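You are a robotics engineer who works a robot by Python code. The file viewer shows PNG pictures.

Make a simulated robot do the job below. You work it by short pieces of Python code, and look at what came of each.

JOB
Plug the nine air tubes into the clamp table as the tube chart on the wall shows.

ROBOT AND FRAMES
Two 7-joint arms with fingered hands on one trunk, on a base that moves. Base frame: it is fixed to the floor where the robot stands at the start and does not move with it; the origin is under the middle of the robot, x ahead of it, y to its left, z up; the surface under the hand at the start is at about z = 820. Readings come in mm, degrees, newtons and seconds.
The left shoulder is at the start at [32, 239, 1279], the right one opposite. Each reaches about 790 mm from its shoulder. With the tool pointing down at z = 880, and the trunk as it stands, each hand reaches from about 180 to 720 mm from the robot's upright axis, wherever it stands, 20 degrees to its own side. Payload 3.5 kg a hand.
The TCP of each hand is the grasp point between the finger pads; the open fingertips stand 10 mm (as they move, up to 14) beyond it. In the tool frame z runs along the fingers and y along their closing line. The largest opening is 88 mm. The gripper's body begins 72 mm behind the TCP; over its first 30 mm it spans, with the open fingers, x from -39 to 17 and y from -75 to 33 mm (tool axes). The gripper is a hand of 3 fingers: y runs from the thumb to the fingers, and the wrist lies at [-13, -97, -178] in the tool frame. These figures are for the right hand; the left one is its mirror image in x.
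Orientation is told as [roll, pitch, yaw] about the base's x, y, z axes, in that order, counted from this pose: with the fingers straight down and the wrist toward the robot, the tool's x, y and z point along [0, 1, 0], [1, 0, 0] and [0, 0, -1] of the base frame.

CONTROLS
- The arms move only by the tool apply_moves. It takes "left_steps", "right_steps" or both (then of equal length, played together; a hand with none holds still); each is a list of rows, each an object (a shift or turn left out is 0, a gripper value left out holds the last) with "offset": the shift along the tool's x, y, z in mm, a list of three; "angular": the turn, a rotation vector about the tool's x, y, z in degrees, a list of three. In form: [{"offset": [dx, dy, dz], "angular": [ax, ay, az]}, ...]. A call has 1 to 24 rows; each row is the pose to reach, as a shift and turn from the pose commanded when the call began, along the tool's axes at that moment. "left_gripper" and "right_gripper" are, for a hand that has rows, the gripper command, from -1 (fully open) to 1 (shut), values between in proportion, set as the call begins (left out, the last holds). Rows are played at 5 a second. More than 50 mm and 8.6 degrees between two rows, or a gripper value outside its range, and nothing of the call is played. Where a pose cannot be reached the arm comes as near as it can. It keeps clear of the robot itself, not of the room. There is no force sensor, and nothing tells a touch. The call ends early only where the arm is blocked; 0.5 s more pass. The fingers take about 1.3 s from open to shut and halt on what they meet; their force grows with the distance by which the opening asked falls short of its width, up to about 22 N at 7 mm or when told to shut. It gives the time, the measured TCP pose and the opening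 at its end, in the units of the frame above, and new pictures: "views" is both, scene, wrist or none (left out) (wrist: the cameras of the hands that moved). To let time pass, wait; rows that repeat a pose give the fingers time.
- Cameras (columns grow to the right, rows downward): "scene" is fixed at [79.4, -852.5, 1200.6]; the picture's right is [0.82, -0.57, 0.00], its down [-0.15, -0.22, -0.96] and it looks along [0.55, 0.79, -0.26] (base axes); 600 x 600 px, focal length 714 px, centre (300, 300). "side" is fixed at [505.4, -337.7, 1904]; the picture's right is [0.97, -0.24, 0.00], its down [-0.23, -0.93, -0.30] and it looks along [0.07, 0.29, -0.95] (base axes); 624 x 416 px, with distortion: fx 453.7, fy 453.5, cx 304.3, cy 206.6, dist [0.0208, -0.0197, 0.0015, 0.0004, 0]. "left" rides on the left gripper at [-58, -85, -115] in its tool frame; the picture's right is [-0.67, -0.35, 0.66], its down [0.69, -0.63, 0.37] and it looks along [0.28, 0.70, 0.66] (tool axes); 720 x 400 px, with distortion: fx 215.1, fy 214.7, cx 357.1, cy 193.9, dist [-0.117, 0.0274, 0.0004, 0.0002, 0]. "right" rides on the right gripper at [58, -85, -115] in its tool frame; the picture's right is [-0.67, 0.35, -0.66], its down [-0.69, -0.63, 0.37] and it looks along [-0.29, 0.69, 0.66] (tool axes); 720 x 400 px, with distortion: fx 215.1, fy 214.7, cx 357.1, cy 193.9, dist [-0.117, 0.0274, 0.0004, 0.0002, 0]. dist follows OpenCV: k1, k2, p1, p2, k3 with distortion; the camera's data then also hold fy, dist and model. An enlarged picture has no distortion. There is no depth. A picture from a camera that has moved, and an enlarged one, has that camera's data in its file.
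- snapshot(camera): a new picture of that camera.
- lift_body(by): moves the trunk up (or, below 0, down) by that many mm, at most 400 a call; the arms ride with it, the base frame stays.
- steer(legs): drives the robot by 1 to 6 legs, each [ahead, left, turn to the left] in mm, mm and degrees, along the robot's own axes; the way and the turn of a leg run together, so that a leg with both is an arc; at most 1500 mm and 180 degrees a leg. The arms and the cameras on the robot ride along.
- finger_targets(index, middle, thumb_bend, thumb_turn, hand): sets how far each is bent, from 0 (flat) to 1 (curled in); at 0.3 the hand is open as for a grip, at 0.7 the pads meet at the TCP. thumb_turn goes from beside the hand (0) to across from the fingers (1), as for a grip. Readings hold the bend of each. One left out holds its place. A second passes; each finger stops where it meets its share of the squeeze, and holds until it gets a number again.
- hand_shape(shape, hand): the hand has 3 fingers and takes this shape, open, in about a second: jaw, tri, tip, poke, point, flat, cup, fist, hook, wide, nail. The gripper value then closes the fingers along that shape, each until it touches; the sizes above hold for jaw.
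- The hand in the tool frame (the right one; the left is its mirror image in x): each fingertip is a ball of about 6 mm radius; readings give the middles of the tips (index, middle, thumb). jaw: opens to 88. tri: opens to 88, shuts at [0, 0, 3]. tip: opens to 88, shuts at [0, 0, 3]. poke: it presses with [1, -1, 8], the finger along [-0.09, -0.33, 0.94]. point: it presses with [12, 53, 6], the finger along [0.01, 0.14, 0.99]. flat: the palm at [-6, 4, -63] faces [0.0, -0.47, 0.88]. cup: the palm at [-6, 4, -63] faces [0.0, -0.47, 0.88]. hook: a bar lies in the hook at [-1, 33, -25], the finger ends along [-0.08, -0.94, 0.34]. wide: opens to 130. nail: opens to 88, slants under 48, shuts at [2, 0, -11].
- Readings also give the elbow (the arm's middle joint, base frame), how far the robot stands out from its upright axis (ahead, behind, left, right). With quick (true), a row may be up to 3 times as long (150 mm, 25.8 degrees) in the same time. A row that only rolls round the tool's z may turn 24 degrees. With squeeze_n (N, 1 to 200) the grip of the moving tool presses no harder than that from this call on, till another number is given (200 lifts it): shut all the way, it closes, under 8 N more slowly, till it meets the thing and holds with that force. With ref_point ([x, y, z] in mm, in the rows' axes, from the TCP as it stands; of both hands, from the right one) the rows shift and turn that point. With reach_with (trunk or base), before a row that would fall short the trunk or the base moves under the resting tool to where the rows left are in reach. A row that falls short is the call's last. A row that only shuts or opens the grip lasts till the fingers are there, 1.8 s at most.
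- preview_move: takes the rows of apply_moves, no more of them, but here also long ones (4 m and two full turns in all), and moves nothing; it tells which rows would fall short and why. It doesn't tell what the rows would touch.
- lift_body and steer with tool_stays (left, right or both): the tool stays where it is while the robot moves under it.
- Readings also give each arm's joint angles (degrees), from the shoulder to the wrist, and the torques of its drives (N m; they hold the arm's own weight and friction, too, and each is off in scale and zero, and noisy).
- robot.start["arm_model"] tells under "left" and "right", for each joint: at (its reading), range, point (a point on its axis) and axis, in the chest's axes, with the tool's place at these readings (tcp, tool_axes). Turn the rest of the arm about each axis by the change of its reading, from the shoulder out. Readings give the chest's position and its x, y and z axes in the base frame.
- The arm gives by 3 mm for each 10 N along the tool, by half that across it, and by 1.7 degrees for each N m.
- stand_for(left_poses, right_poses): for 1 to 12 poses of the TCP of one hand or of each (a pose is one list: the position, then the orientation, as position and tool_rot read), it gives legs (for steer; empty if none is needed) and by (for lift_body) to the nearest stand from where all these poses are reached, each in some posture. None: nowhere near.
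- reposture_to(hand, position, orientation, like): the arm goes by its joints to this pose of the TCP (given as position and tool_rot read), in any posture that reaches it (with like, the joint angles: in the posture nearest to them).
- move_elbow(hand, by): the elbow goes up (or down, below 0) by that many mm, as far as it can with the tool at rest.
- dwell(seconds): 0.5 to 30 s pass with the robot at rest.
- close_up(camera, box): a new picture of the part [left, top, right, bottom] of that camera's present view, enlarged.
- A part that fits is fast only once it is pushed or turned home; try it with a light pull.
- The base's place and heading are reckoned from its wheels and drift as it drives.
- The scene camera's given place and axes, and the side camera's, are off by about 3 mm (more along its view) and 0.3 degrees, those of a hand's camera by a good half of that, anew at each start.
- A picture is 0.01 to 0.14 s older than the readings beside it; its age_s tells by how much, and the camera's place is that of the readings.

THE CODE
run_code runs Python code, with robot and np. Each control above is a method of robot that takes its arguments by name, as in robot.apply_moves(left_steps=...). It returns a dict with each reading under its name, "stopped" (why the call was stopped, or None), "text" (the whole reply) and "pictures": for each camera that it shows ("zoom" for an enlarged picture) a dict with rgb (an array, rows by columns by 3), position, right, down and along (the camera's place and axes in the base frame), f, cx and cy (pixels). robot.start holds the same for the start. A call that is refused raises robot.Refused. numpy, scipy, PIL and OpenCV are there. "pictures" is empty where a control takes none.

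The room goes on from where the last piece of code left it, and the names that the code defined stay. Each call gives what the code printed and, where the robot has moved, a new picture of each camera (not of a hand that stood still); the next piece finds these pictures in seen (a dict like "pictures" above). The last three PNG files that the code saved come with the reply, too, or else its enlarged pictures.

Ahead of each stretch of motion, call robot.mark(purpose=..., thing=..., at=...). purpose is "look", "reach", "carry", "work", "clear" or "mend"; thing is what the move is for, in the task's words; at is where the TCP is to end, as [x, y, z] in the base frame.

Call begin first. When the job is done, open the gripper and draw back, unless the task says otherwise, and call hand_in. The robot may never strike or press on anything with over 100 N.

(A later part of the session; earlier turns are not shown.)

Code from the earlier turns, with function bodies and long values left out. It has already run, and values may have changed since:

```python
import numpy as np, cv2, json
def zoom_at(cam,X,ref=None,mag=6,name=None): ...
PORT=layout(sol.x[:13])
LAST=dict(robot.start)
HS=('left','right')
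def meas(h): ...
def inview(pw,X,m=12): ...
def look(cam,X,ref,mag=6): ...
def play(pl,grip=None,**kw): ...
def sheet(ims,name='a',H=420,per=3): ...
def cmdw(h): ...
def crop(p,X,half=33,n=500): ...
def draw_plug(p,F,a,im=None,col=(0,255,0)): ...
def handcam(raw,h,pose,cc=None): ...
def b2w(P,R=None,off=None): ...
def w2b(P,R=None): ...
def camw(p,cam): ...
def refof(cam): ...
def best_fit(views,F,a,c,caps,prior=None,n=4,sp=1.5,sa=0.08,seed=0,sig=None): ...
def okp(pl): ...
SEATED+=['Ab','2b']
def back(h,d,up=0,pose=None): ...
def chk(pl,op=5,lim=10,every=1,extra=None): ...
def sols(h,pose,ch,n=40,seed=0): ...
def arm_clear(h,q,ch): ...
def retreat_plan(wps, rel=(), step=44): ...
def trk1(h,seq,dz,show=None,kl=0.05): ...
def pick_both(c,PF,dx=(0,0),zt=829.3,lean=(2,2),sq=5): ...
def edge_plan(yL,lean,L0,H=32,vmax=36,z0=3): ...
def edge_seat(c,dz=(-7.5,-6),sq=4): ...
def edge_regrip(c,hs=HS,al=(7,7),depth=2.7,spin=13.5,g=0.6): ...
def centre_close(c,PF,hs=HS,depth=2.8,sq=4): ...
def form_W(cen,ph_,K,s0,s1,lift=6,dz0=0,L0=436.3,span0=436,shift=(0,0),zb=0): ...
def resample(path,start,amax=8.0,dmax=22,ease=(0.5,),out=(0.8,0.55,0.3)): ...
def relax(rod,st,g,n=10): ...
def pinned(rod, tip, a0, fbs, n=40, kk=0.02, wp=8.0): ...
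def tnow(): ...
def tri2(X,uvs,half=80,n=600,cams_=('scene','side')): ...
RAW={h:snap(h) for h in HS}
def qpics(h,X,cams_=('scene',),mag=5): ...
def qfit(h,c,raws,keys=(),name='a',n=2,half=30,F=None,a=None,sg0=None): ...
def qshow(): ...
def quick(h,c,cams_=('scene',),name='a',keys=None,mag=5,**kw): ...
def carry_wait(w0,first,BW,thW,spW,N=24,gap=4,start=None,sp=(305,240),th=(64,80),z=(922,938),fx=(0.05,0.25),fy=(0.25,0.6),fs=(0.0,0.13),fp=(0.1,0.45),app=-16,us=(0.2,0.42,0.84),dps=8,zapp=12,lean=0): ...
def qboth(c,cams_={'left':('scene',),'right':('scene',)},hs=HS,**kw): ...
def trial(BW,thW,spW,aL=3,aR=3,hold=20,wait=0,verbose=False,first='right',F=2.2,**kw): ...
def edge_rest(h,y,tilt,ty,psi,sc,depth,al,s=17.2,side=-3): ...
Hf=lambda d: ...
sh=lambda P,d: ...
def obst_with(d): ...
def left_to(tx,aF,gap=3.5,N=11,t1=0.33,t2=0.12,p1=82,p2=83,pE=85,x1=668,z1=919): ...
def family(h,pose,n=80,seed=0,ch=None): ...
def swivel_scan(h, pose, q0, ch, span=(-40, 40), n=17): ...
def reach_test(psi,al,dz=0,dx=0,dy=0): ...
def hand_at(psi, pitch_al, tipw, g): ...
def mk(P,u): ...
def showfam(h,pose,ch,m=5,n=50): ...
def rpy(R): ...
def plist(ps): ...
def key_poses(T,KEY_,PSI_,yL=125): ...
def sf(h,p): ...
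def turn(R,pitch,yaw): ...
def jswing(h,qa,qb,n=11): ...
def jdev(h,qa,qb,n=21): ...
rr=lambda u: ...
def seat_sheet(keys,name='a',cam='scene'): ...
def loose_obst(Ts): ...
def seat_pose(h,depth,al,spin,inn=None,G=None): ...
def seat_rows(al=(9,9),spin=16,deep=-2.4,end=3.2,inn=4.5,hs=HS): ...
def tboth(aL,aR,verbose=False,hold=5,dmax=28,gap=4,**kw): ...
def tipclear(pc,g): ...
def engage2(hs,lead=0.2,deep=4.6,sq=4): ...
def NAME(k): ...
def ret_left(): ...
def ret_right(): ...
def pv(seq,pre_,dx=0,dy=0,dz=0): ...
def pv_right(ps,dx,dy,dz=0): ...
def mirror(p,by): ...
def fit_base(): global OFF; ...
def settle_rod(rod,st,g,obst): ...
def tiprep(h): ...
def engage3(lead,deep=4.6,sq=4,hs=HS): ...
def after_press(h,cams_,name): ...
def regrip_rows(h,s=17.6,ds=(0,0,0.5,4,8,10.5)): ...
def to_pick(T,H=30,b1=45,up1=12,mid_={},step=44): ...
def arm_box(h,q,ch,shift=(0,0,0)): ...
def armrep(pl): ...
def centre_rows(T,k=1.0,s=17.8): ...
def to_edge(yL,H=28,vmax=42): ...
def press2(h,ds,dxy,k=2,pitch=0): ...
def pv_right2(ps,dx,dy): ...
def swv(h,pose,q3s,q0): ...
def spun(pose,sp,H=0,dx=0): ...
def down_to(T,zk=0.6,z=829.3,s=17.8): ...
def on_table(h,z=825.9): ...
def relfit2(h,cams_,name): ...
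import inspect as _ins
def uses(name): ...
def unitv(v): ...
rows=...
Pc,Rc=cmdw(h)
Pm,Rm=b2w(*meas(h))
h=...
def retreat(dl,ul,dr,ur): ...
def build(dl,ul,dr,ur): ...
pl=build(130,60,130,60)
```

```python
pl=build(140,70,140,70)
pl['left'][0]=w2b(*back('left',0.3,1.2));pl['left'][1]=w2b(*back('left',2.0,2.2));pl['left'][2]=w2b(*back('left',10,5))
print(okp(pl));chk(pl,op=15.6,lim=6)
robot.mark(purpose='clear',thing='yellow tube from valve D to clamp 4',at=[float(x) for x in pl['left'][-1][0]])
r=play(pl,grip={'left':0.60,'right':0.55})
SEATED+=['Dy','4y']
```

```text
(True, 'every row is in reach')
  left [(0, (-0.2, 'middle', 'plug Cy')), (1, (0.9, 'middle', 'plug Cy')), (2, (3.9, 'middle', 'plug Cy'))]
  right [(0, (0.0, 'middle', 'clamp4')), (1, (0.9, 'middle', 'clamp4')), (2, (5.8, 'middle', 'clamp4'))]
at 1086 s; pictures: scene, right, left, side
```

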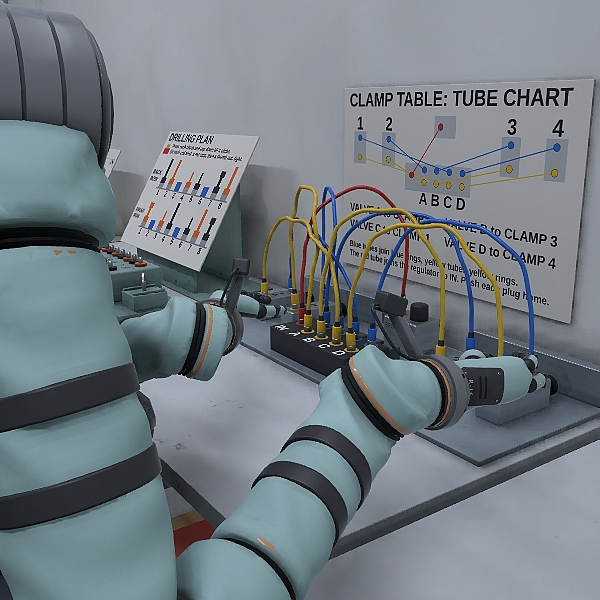

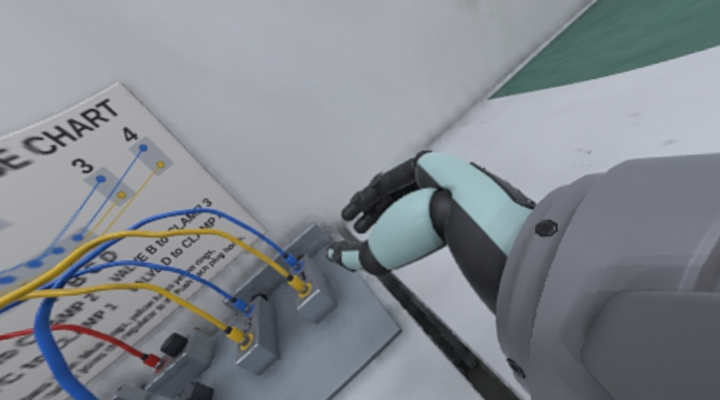

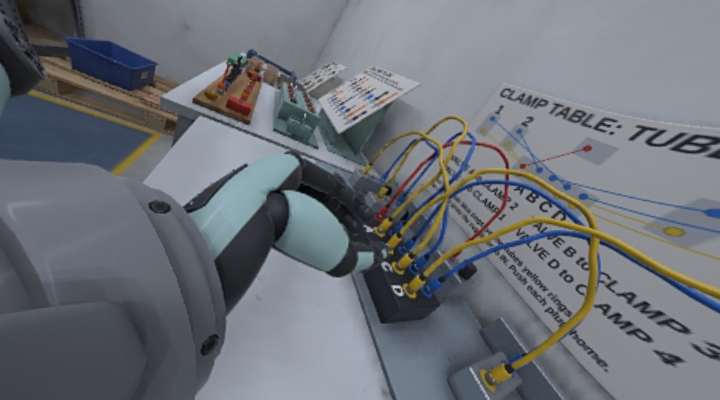

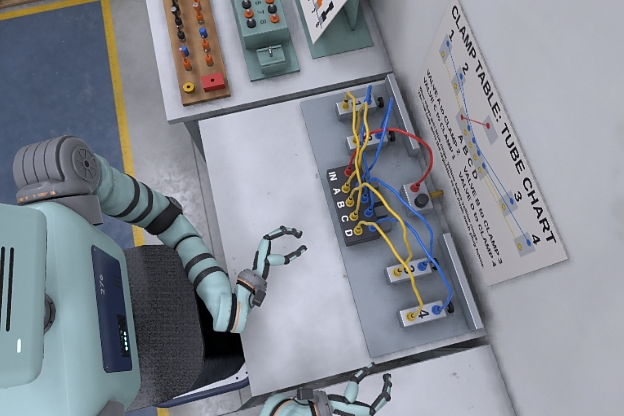

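```python
seat_sheet(['IN','Ay','By','Cy','Dy','Ab','Bb','Cb'],'a')
from PIL import Image
z1=robot.close_up(camera='side',box=[290,70,500,340])['pictures']['zoom']['rgb']
Image.fromarray(np.asarray(z1).astype('uint8')).resize((z1.shape[1]*2,z1.shape[0]*2),Image.LANCZOS).save('b.png')
z2=robot.close_up(camera='scene',box=[335,70,600,335])['pictures']['zoom']['rgb']
Image.fromarray(np.asarray(z2).astype('uint8')).save('c.png')
```

```text
at 1086 s; pictures: a.png, b.png, c.png
```

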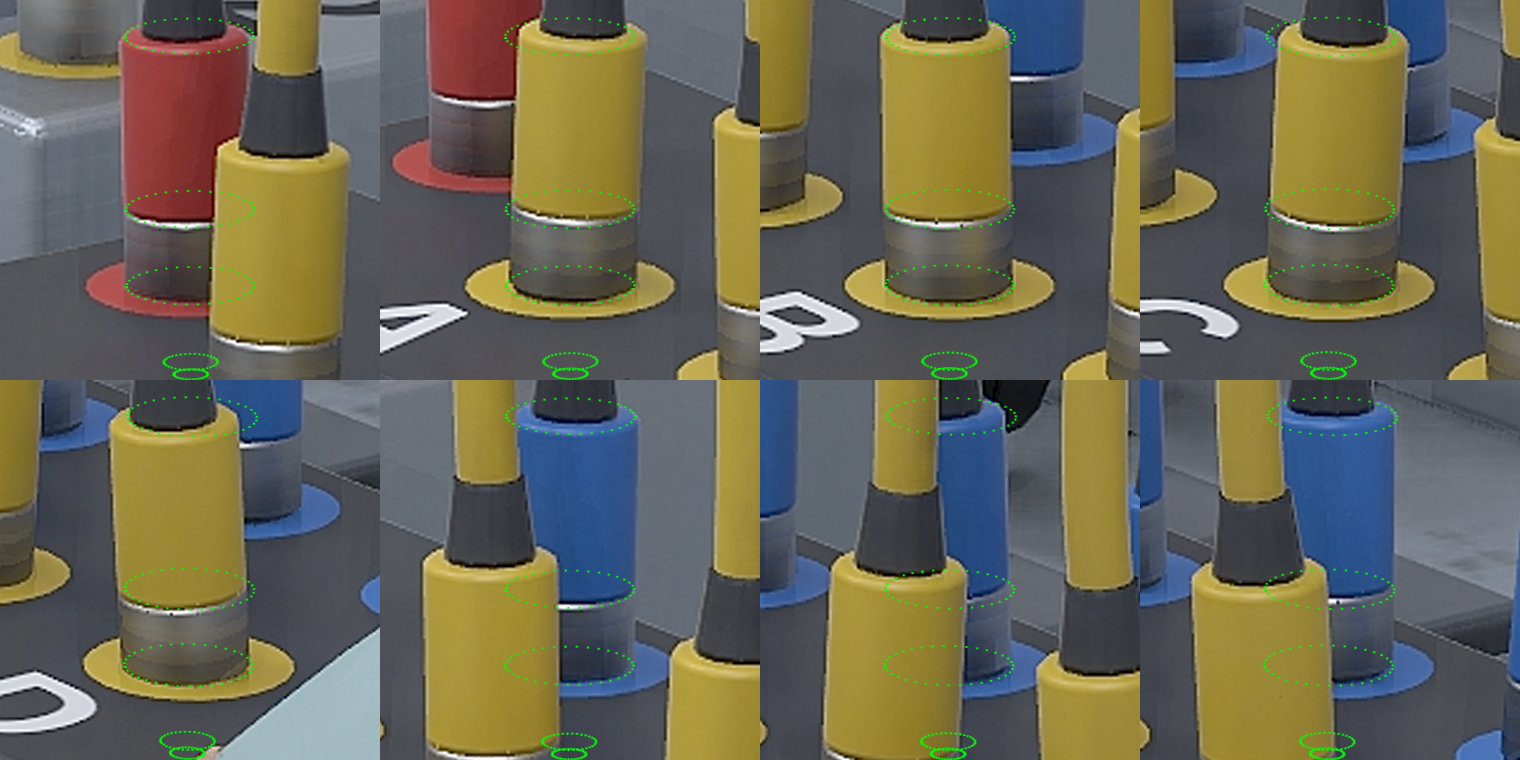

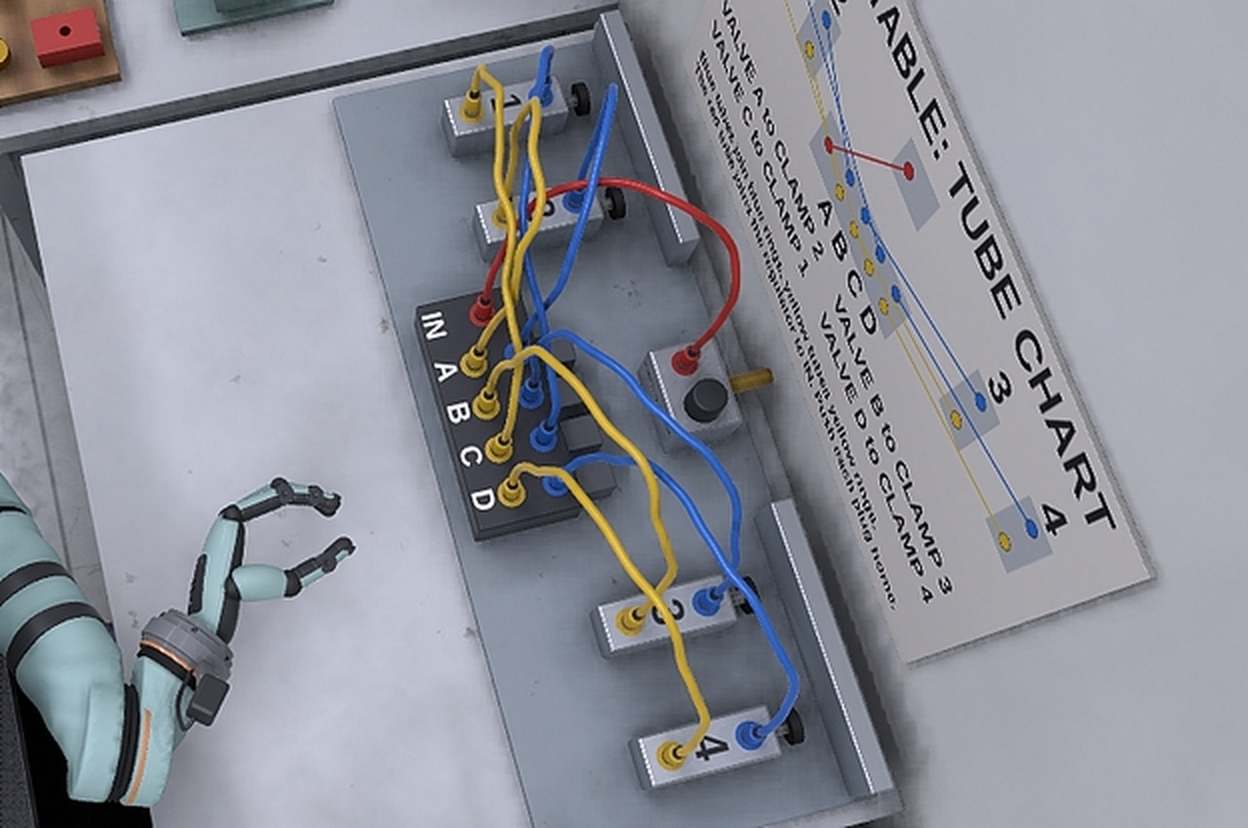

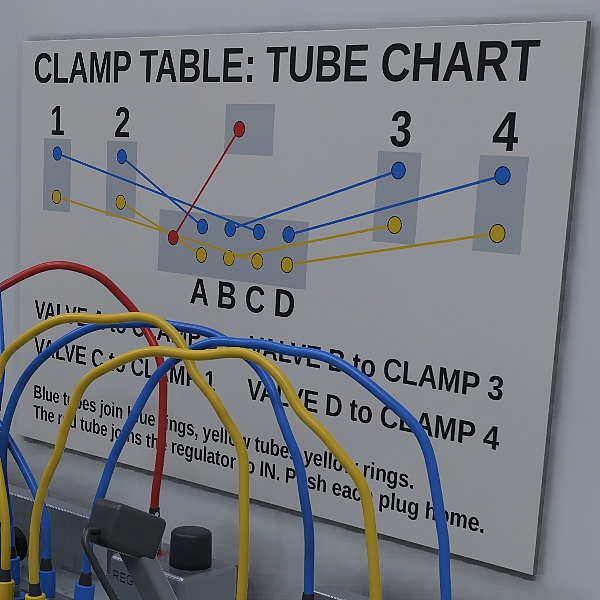

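```python
seat_sheet(['1y','1b','2y','2b','Db','R','3y','3b'],'a')
ims=[]
for h,ks in (('right',['4y','4b','3y','3b','R']),('left',['Db','Dy','3y'])):
    cam=handcam(RAW[h],h,b2w(*meas(h)))
    for k in ks:
        try:
            raw=zoom_at(h,PORT[k]+np.array([0,0,10.]),cam,6);p=camw(raw,h)
            ims.append(crop(p,PORT[k]+np.array([0,0,10.]),30,380)['rgb'])
        except Exception as e: print(h,k,e)
sheet(ims,'b',H=380,per=4)
```

```text
at 1086 s; pictures: a.png, b.png
```

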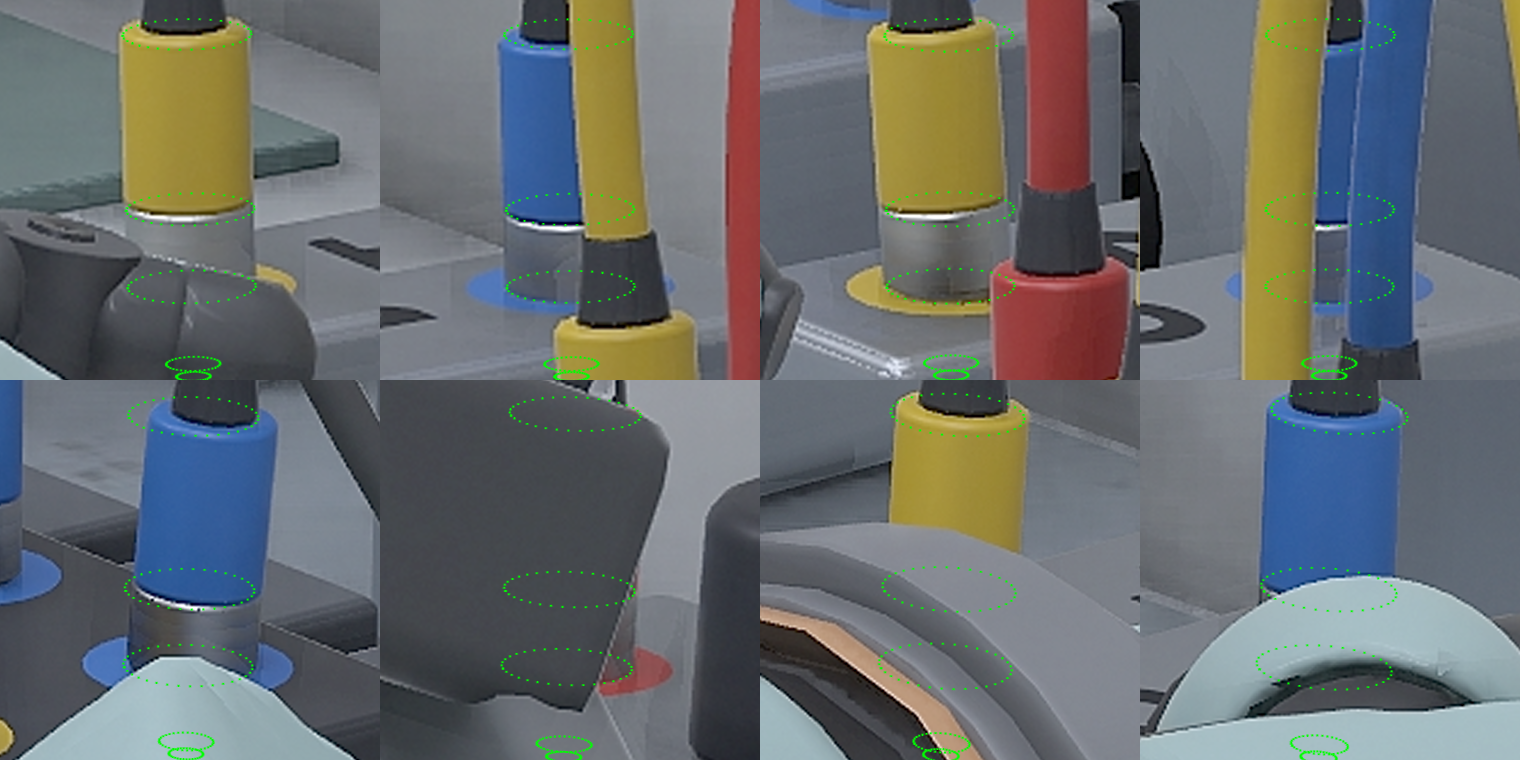

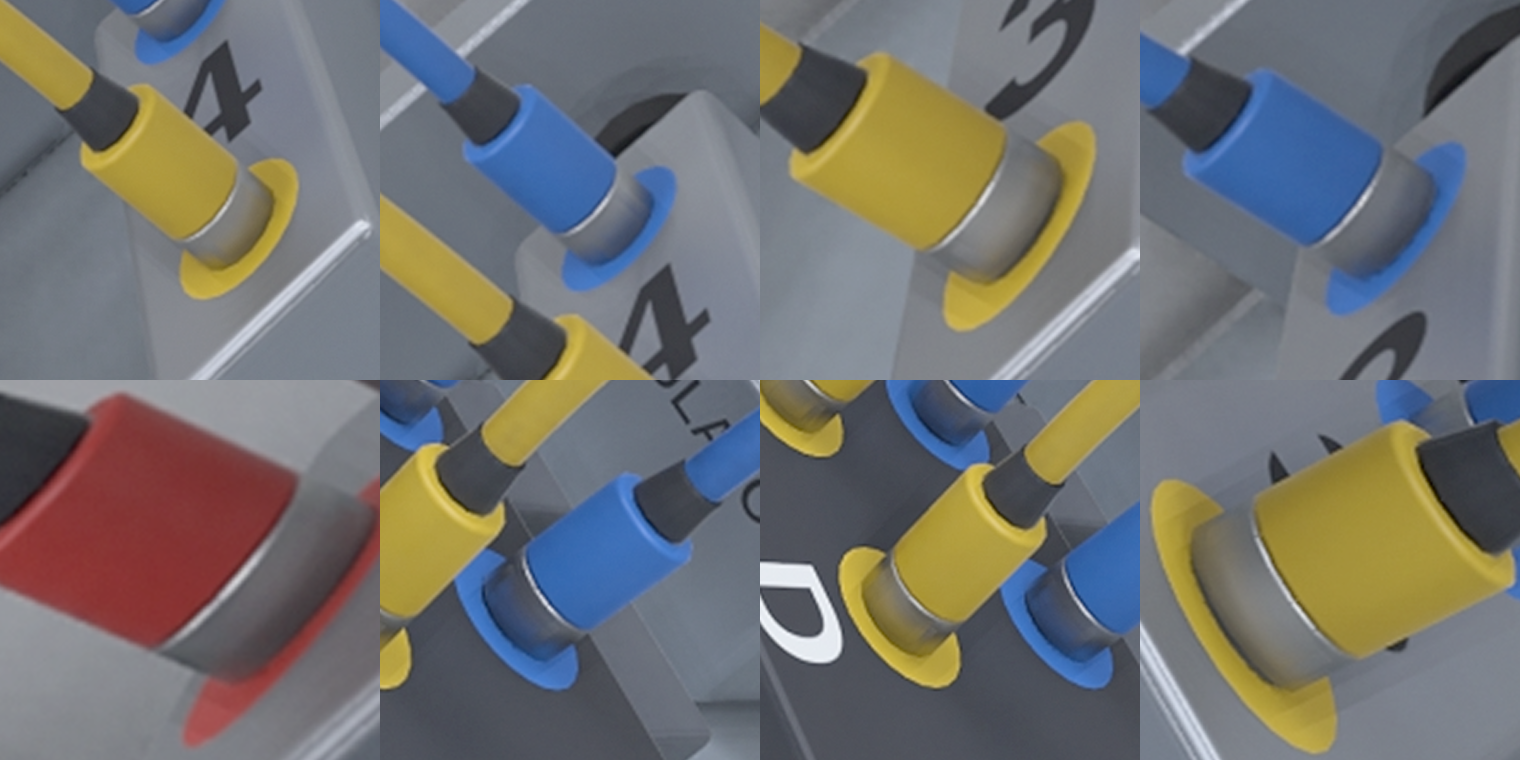

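```python
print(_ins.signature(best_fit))
for k in ['1y','2y','1b','2b','IN','Ay','By','Cy','Dy','Db','3y','3b','4y','4b']:
    try:
        V=[look(cam,PORT[k]+[0,0,12],refof(cam),6)[1] for cam in ('scene','side')];sig=[0.2,0.2]
        for h in HS:
            cam=handcam(RAW[h],h,b2w(*meas(h)))
            if inview(cam,PORT[k]+np.array([0,0,12.]),25):
                V.append(camw(zoom_at(h,PORT[k]+np.array([0,0,12.]),cam,6),h));sig.append(2.0)
        col={'y':'y','b':'b'}.get(k[-1],'r')
        best=None
        for a0 in (unitv([0,0,1]),unitv([0,0.07,1])):
            o=best_fit(V,PORT[k]+np.array([0,0,0.4]),a0,col,[],n=3,sig=sig)
            if best is None or o[0]>best[0]: best=o
        sc_,F,a,nn,inf=best
        print(k,'score %.0f/%d'%(sc_,nn),'F-port',(F-PORT[k]).round(2),'tilt',np.degrees(a[:2]).round(1),'rim gap %.2f'%((F-PORT[k])[2]-6.5*np.hypot(*a[:2])),len(V))
    except Exception as e: print(k,'ERR',e)
Image.fromarray(np.asarray(robot.snapshot(camera='scene')['pictures']['scene']['rgb']).astype('uint8')).save('a.png')
```

```text
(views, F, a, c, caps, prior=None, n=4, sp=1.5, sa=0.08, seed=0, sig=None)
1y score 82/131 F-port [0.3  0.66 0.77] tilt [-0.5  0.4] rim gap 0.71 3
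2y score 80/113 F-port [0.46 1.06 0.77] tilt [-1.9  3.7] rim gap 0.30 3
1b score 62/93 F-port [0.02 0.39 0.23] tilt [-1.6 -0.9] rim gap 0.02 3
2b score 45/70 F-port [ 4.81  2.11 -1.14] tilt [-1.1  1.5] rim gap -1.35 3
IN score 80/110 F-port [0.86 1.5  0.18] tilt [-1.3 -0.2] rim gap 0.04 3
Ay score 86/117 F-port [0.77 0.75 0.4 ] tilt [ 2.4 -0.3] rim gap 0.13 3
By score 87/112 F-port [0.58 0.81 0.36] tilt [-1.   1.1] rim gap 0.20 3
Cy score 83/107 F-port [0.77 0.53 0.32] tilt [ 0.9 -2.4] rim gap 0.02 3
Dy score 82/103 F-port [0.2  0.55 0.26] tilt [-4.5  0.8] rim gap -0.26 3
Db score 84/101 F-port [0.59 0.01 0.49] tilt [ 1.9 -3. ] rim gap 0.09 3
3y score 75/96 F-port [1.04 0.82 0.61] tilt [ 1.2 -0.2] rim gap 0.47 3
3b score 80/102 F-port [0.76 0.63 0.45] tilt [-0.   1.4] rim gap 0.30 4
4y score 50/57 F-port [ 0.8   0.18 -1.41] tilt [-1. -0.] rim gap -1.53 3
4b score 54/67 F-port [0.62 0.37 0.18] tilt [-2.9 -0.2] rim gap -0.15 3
at 1086 s; pictures: a.png
```

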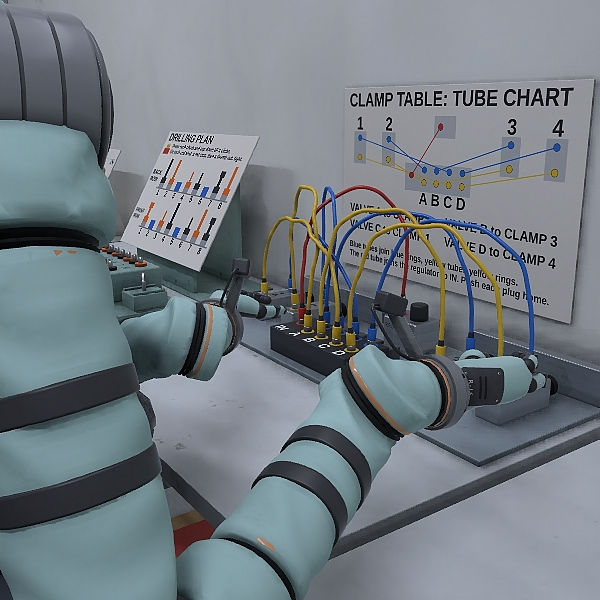

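```python
ims=[]
for k in ['1y','2y','1b','2b']:
    X=PORT[k]+np.array([0,0,8.])
    cam=handcam(RAW['left'],'left',b2w(*meas('left')))
    p=camw(zoom_at('left',X,cam,6),'left');ims.append(crop(p,X,26,380)['rgb'])
for k in ['1y','2y','1b','2b']:
    X=PORT[k]+np.array([0,0,8.])
    p=look('side',X,refof('side'),6)[1];ims.append(crop(p,X,22,380)['rgb'])
sheet(ims,'a',H=380,per=4)
ims=[]
for k in ['1y','2y','By']:
    X=PORT[k]+np.array([0,0,14.])
    acc=[]
    for i in range(4):
        p=look('scene',X,refof('scene'),6)[1];q=crop(p,X,21,500);acc.append(q['rgb'].astype(float))
    q=dict(q);q['rgb']=np.mean(acc,0).astype('uint8');ims.append(draw_plug(q,PORT[k],np.array([0,0,1.])))
sheet(ims,'b',H=500,per=3)
print({k:PORT[k].round(2) for k in ['1y','1b','2y','2b','3y','3b','4y','4b']})
```

```text
{'1y': array([747.7 , 214.12, 867.53]), '1b': array([807.7 , 213.91, 867.53]), '2y': array([747.34, 114.12, 867.53]), '2b': array([807.34, 113.91, 867.53]), '3y': array([ 746.12, -225.8 ,  867.53]), '3b': array([ 806.12, -226.02,  867.53]), '4y': array([ 745.76, -325.8 ,  867.53]), '4b': array([ 805.76, -326.02,  867.53])}
at 1086 s; pictures: a.png, b.png
```

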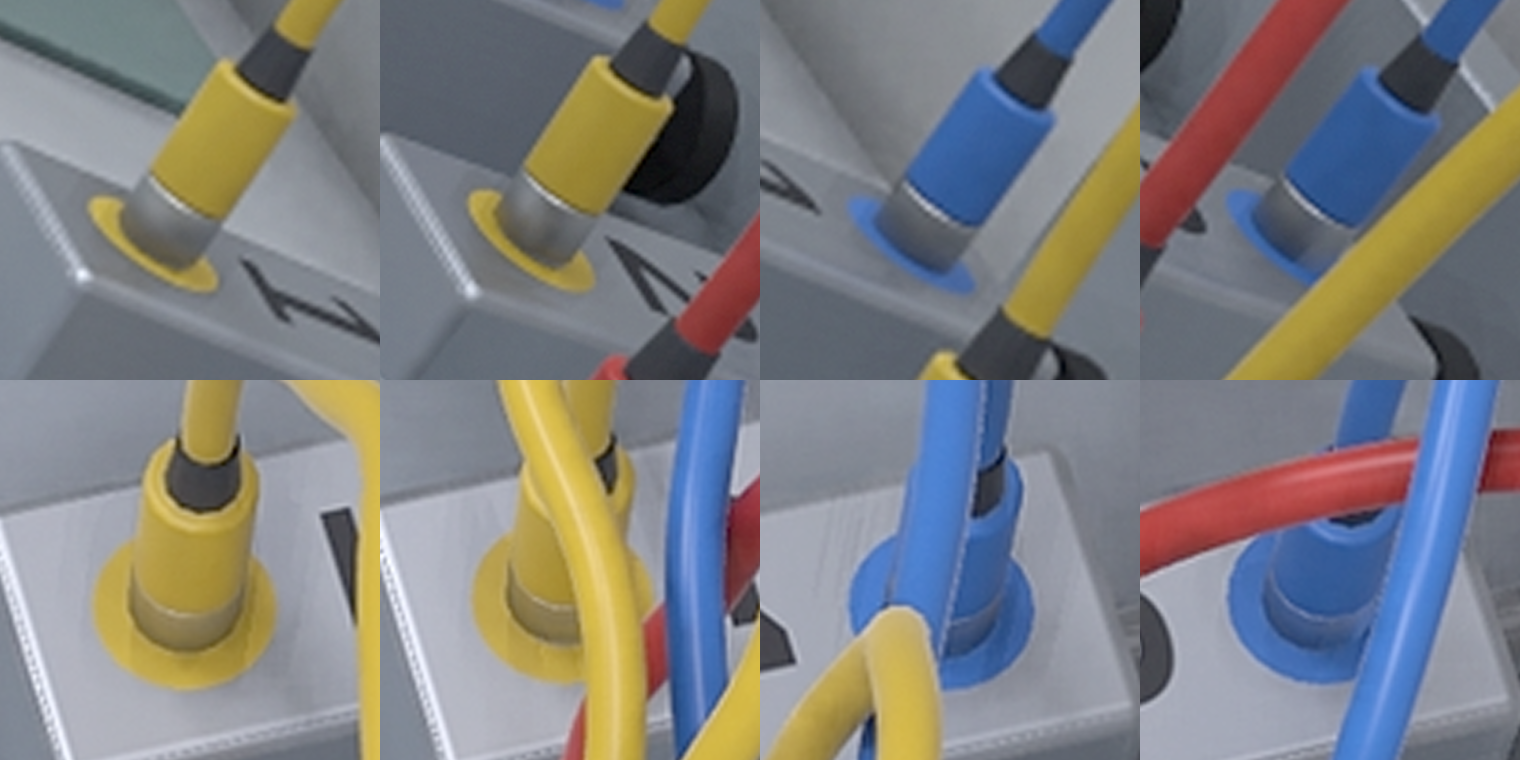

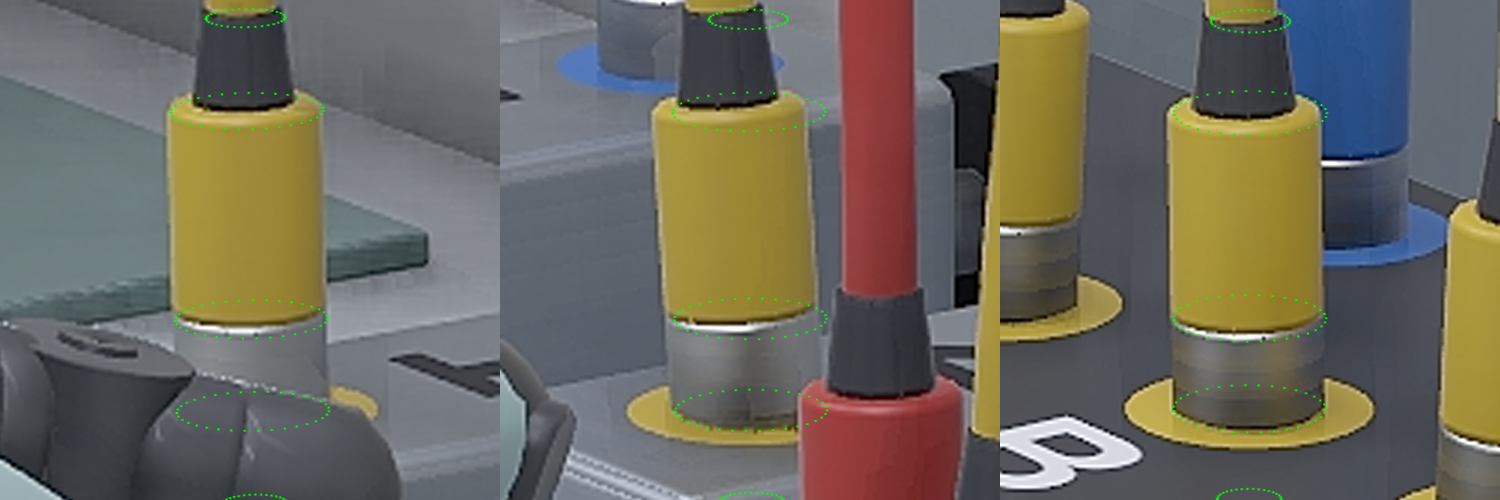

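```python
pl={h:[w2b(*back(h,d,u)) for d,u in ((5,8),(12,22),(18,36),(20,42))] for h in HS}
ok=okp(pl);print(ok);armrep(pl);chk(pl,op=88,lim=30)
if ok[0]:
    robot.mark(purpose='clear',thing='clamp table with its nine air tubes',at=[float(x) for x in pl['left'][-1][0]])
    r=play(pl,grip={'left':-1,'right':-1})
    print(LAST['left_opening'],LAST['right_opening'])
    seat_sheet(['1y','2y','R','Db','3y','3b','4y','4b'],'a')
```

```text
(True, 'every row is in reach')
  left err 0 (101, 'table') end [  7.  -6. -52. 112.  51. 122. -77.] [197. -22. 911.]
  right err 0 (120, 'table') end [ -3.  18.  -9. 126.  -0. -43. 123.] [ 156. -537.  918.]
  left []
  right []
79.5 81.0
at 1093 s; pictures: scene, right, left, side, a.png
```

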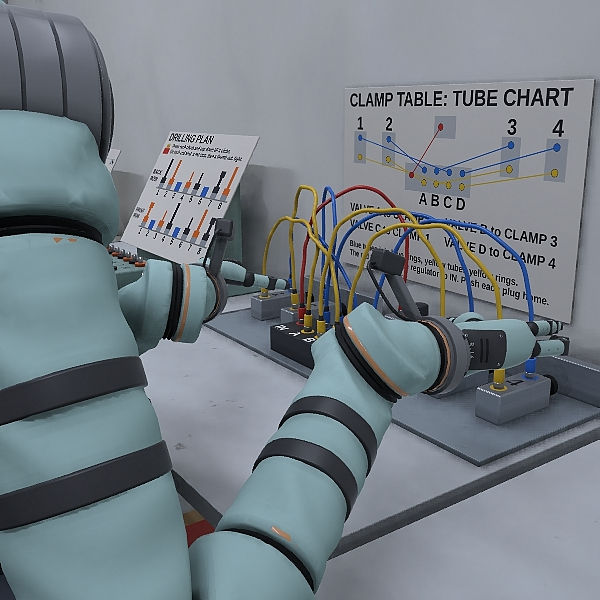

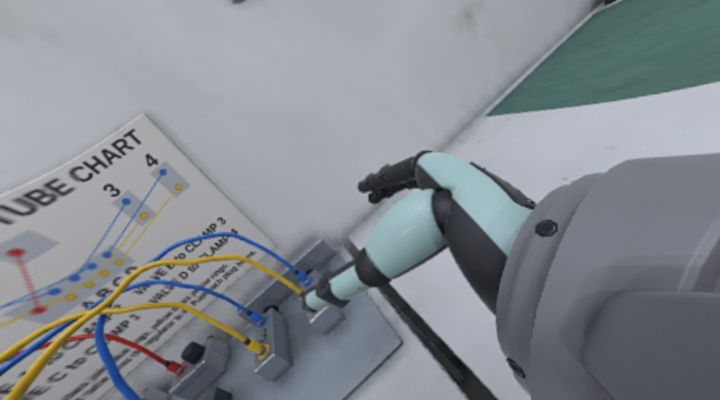

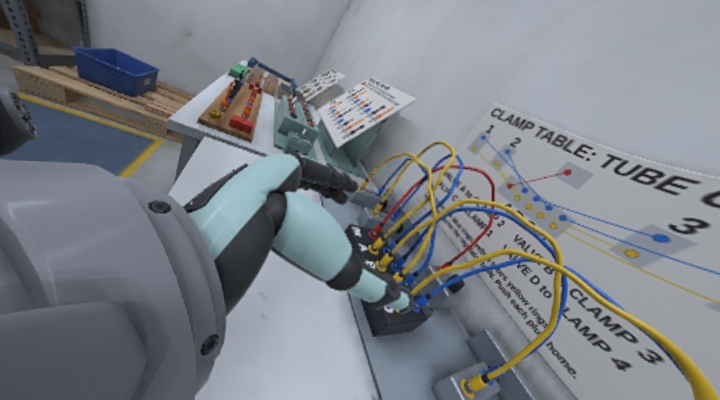

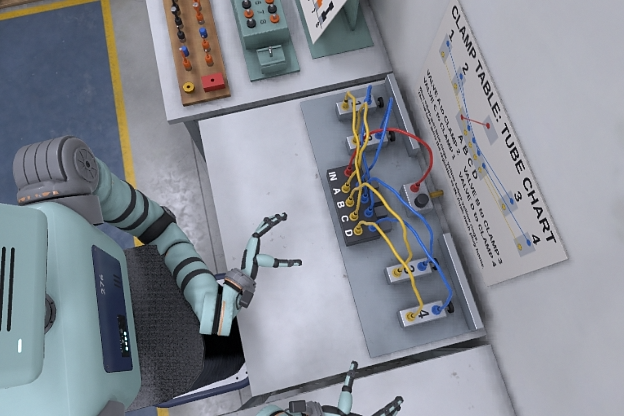

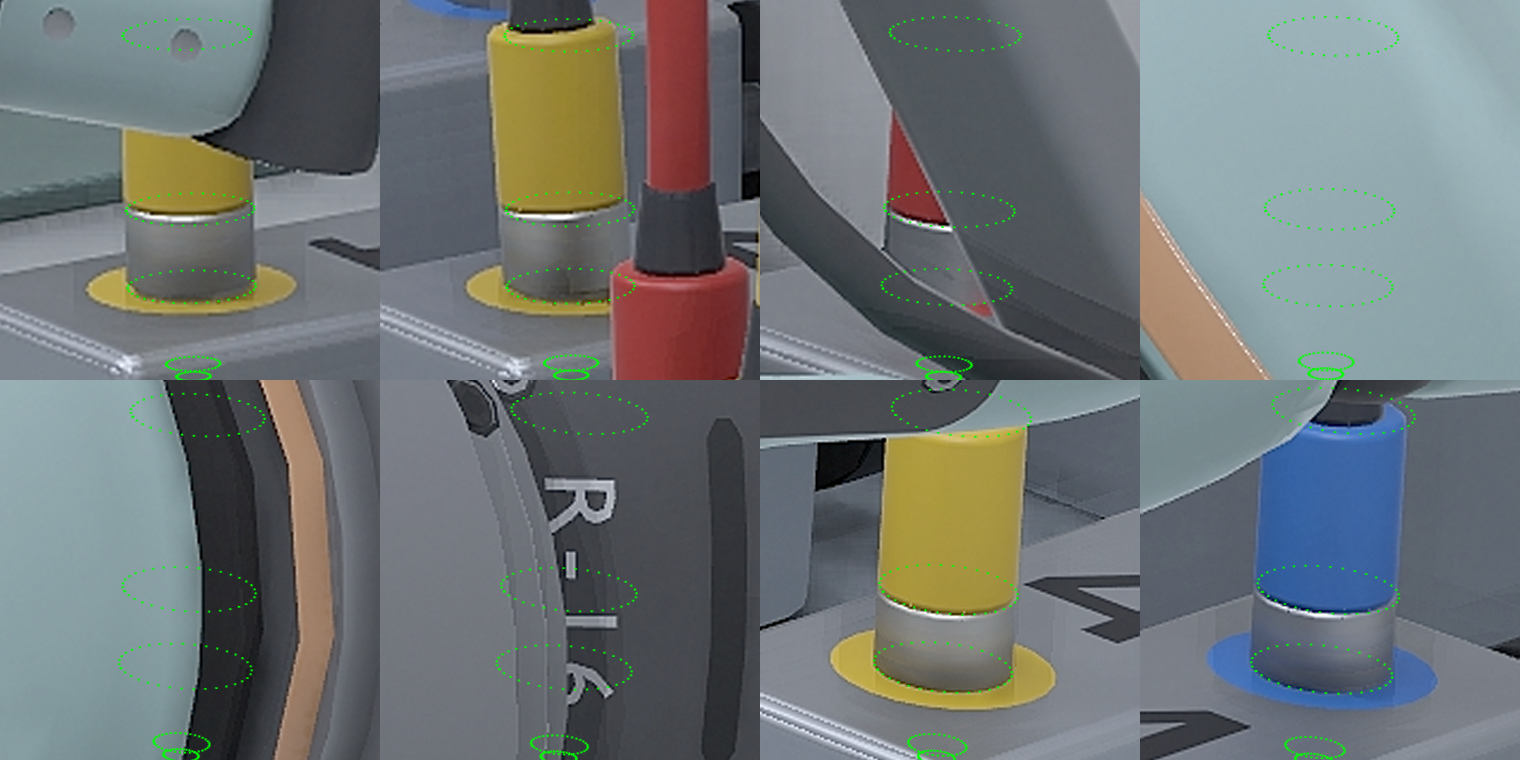

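Request:
hand_in()

```text
Handed in.
```

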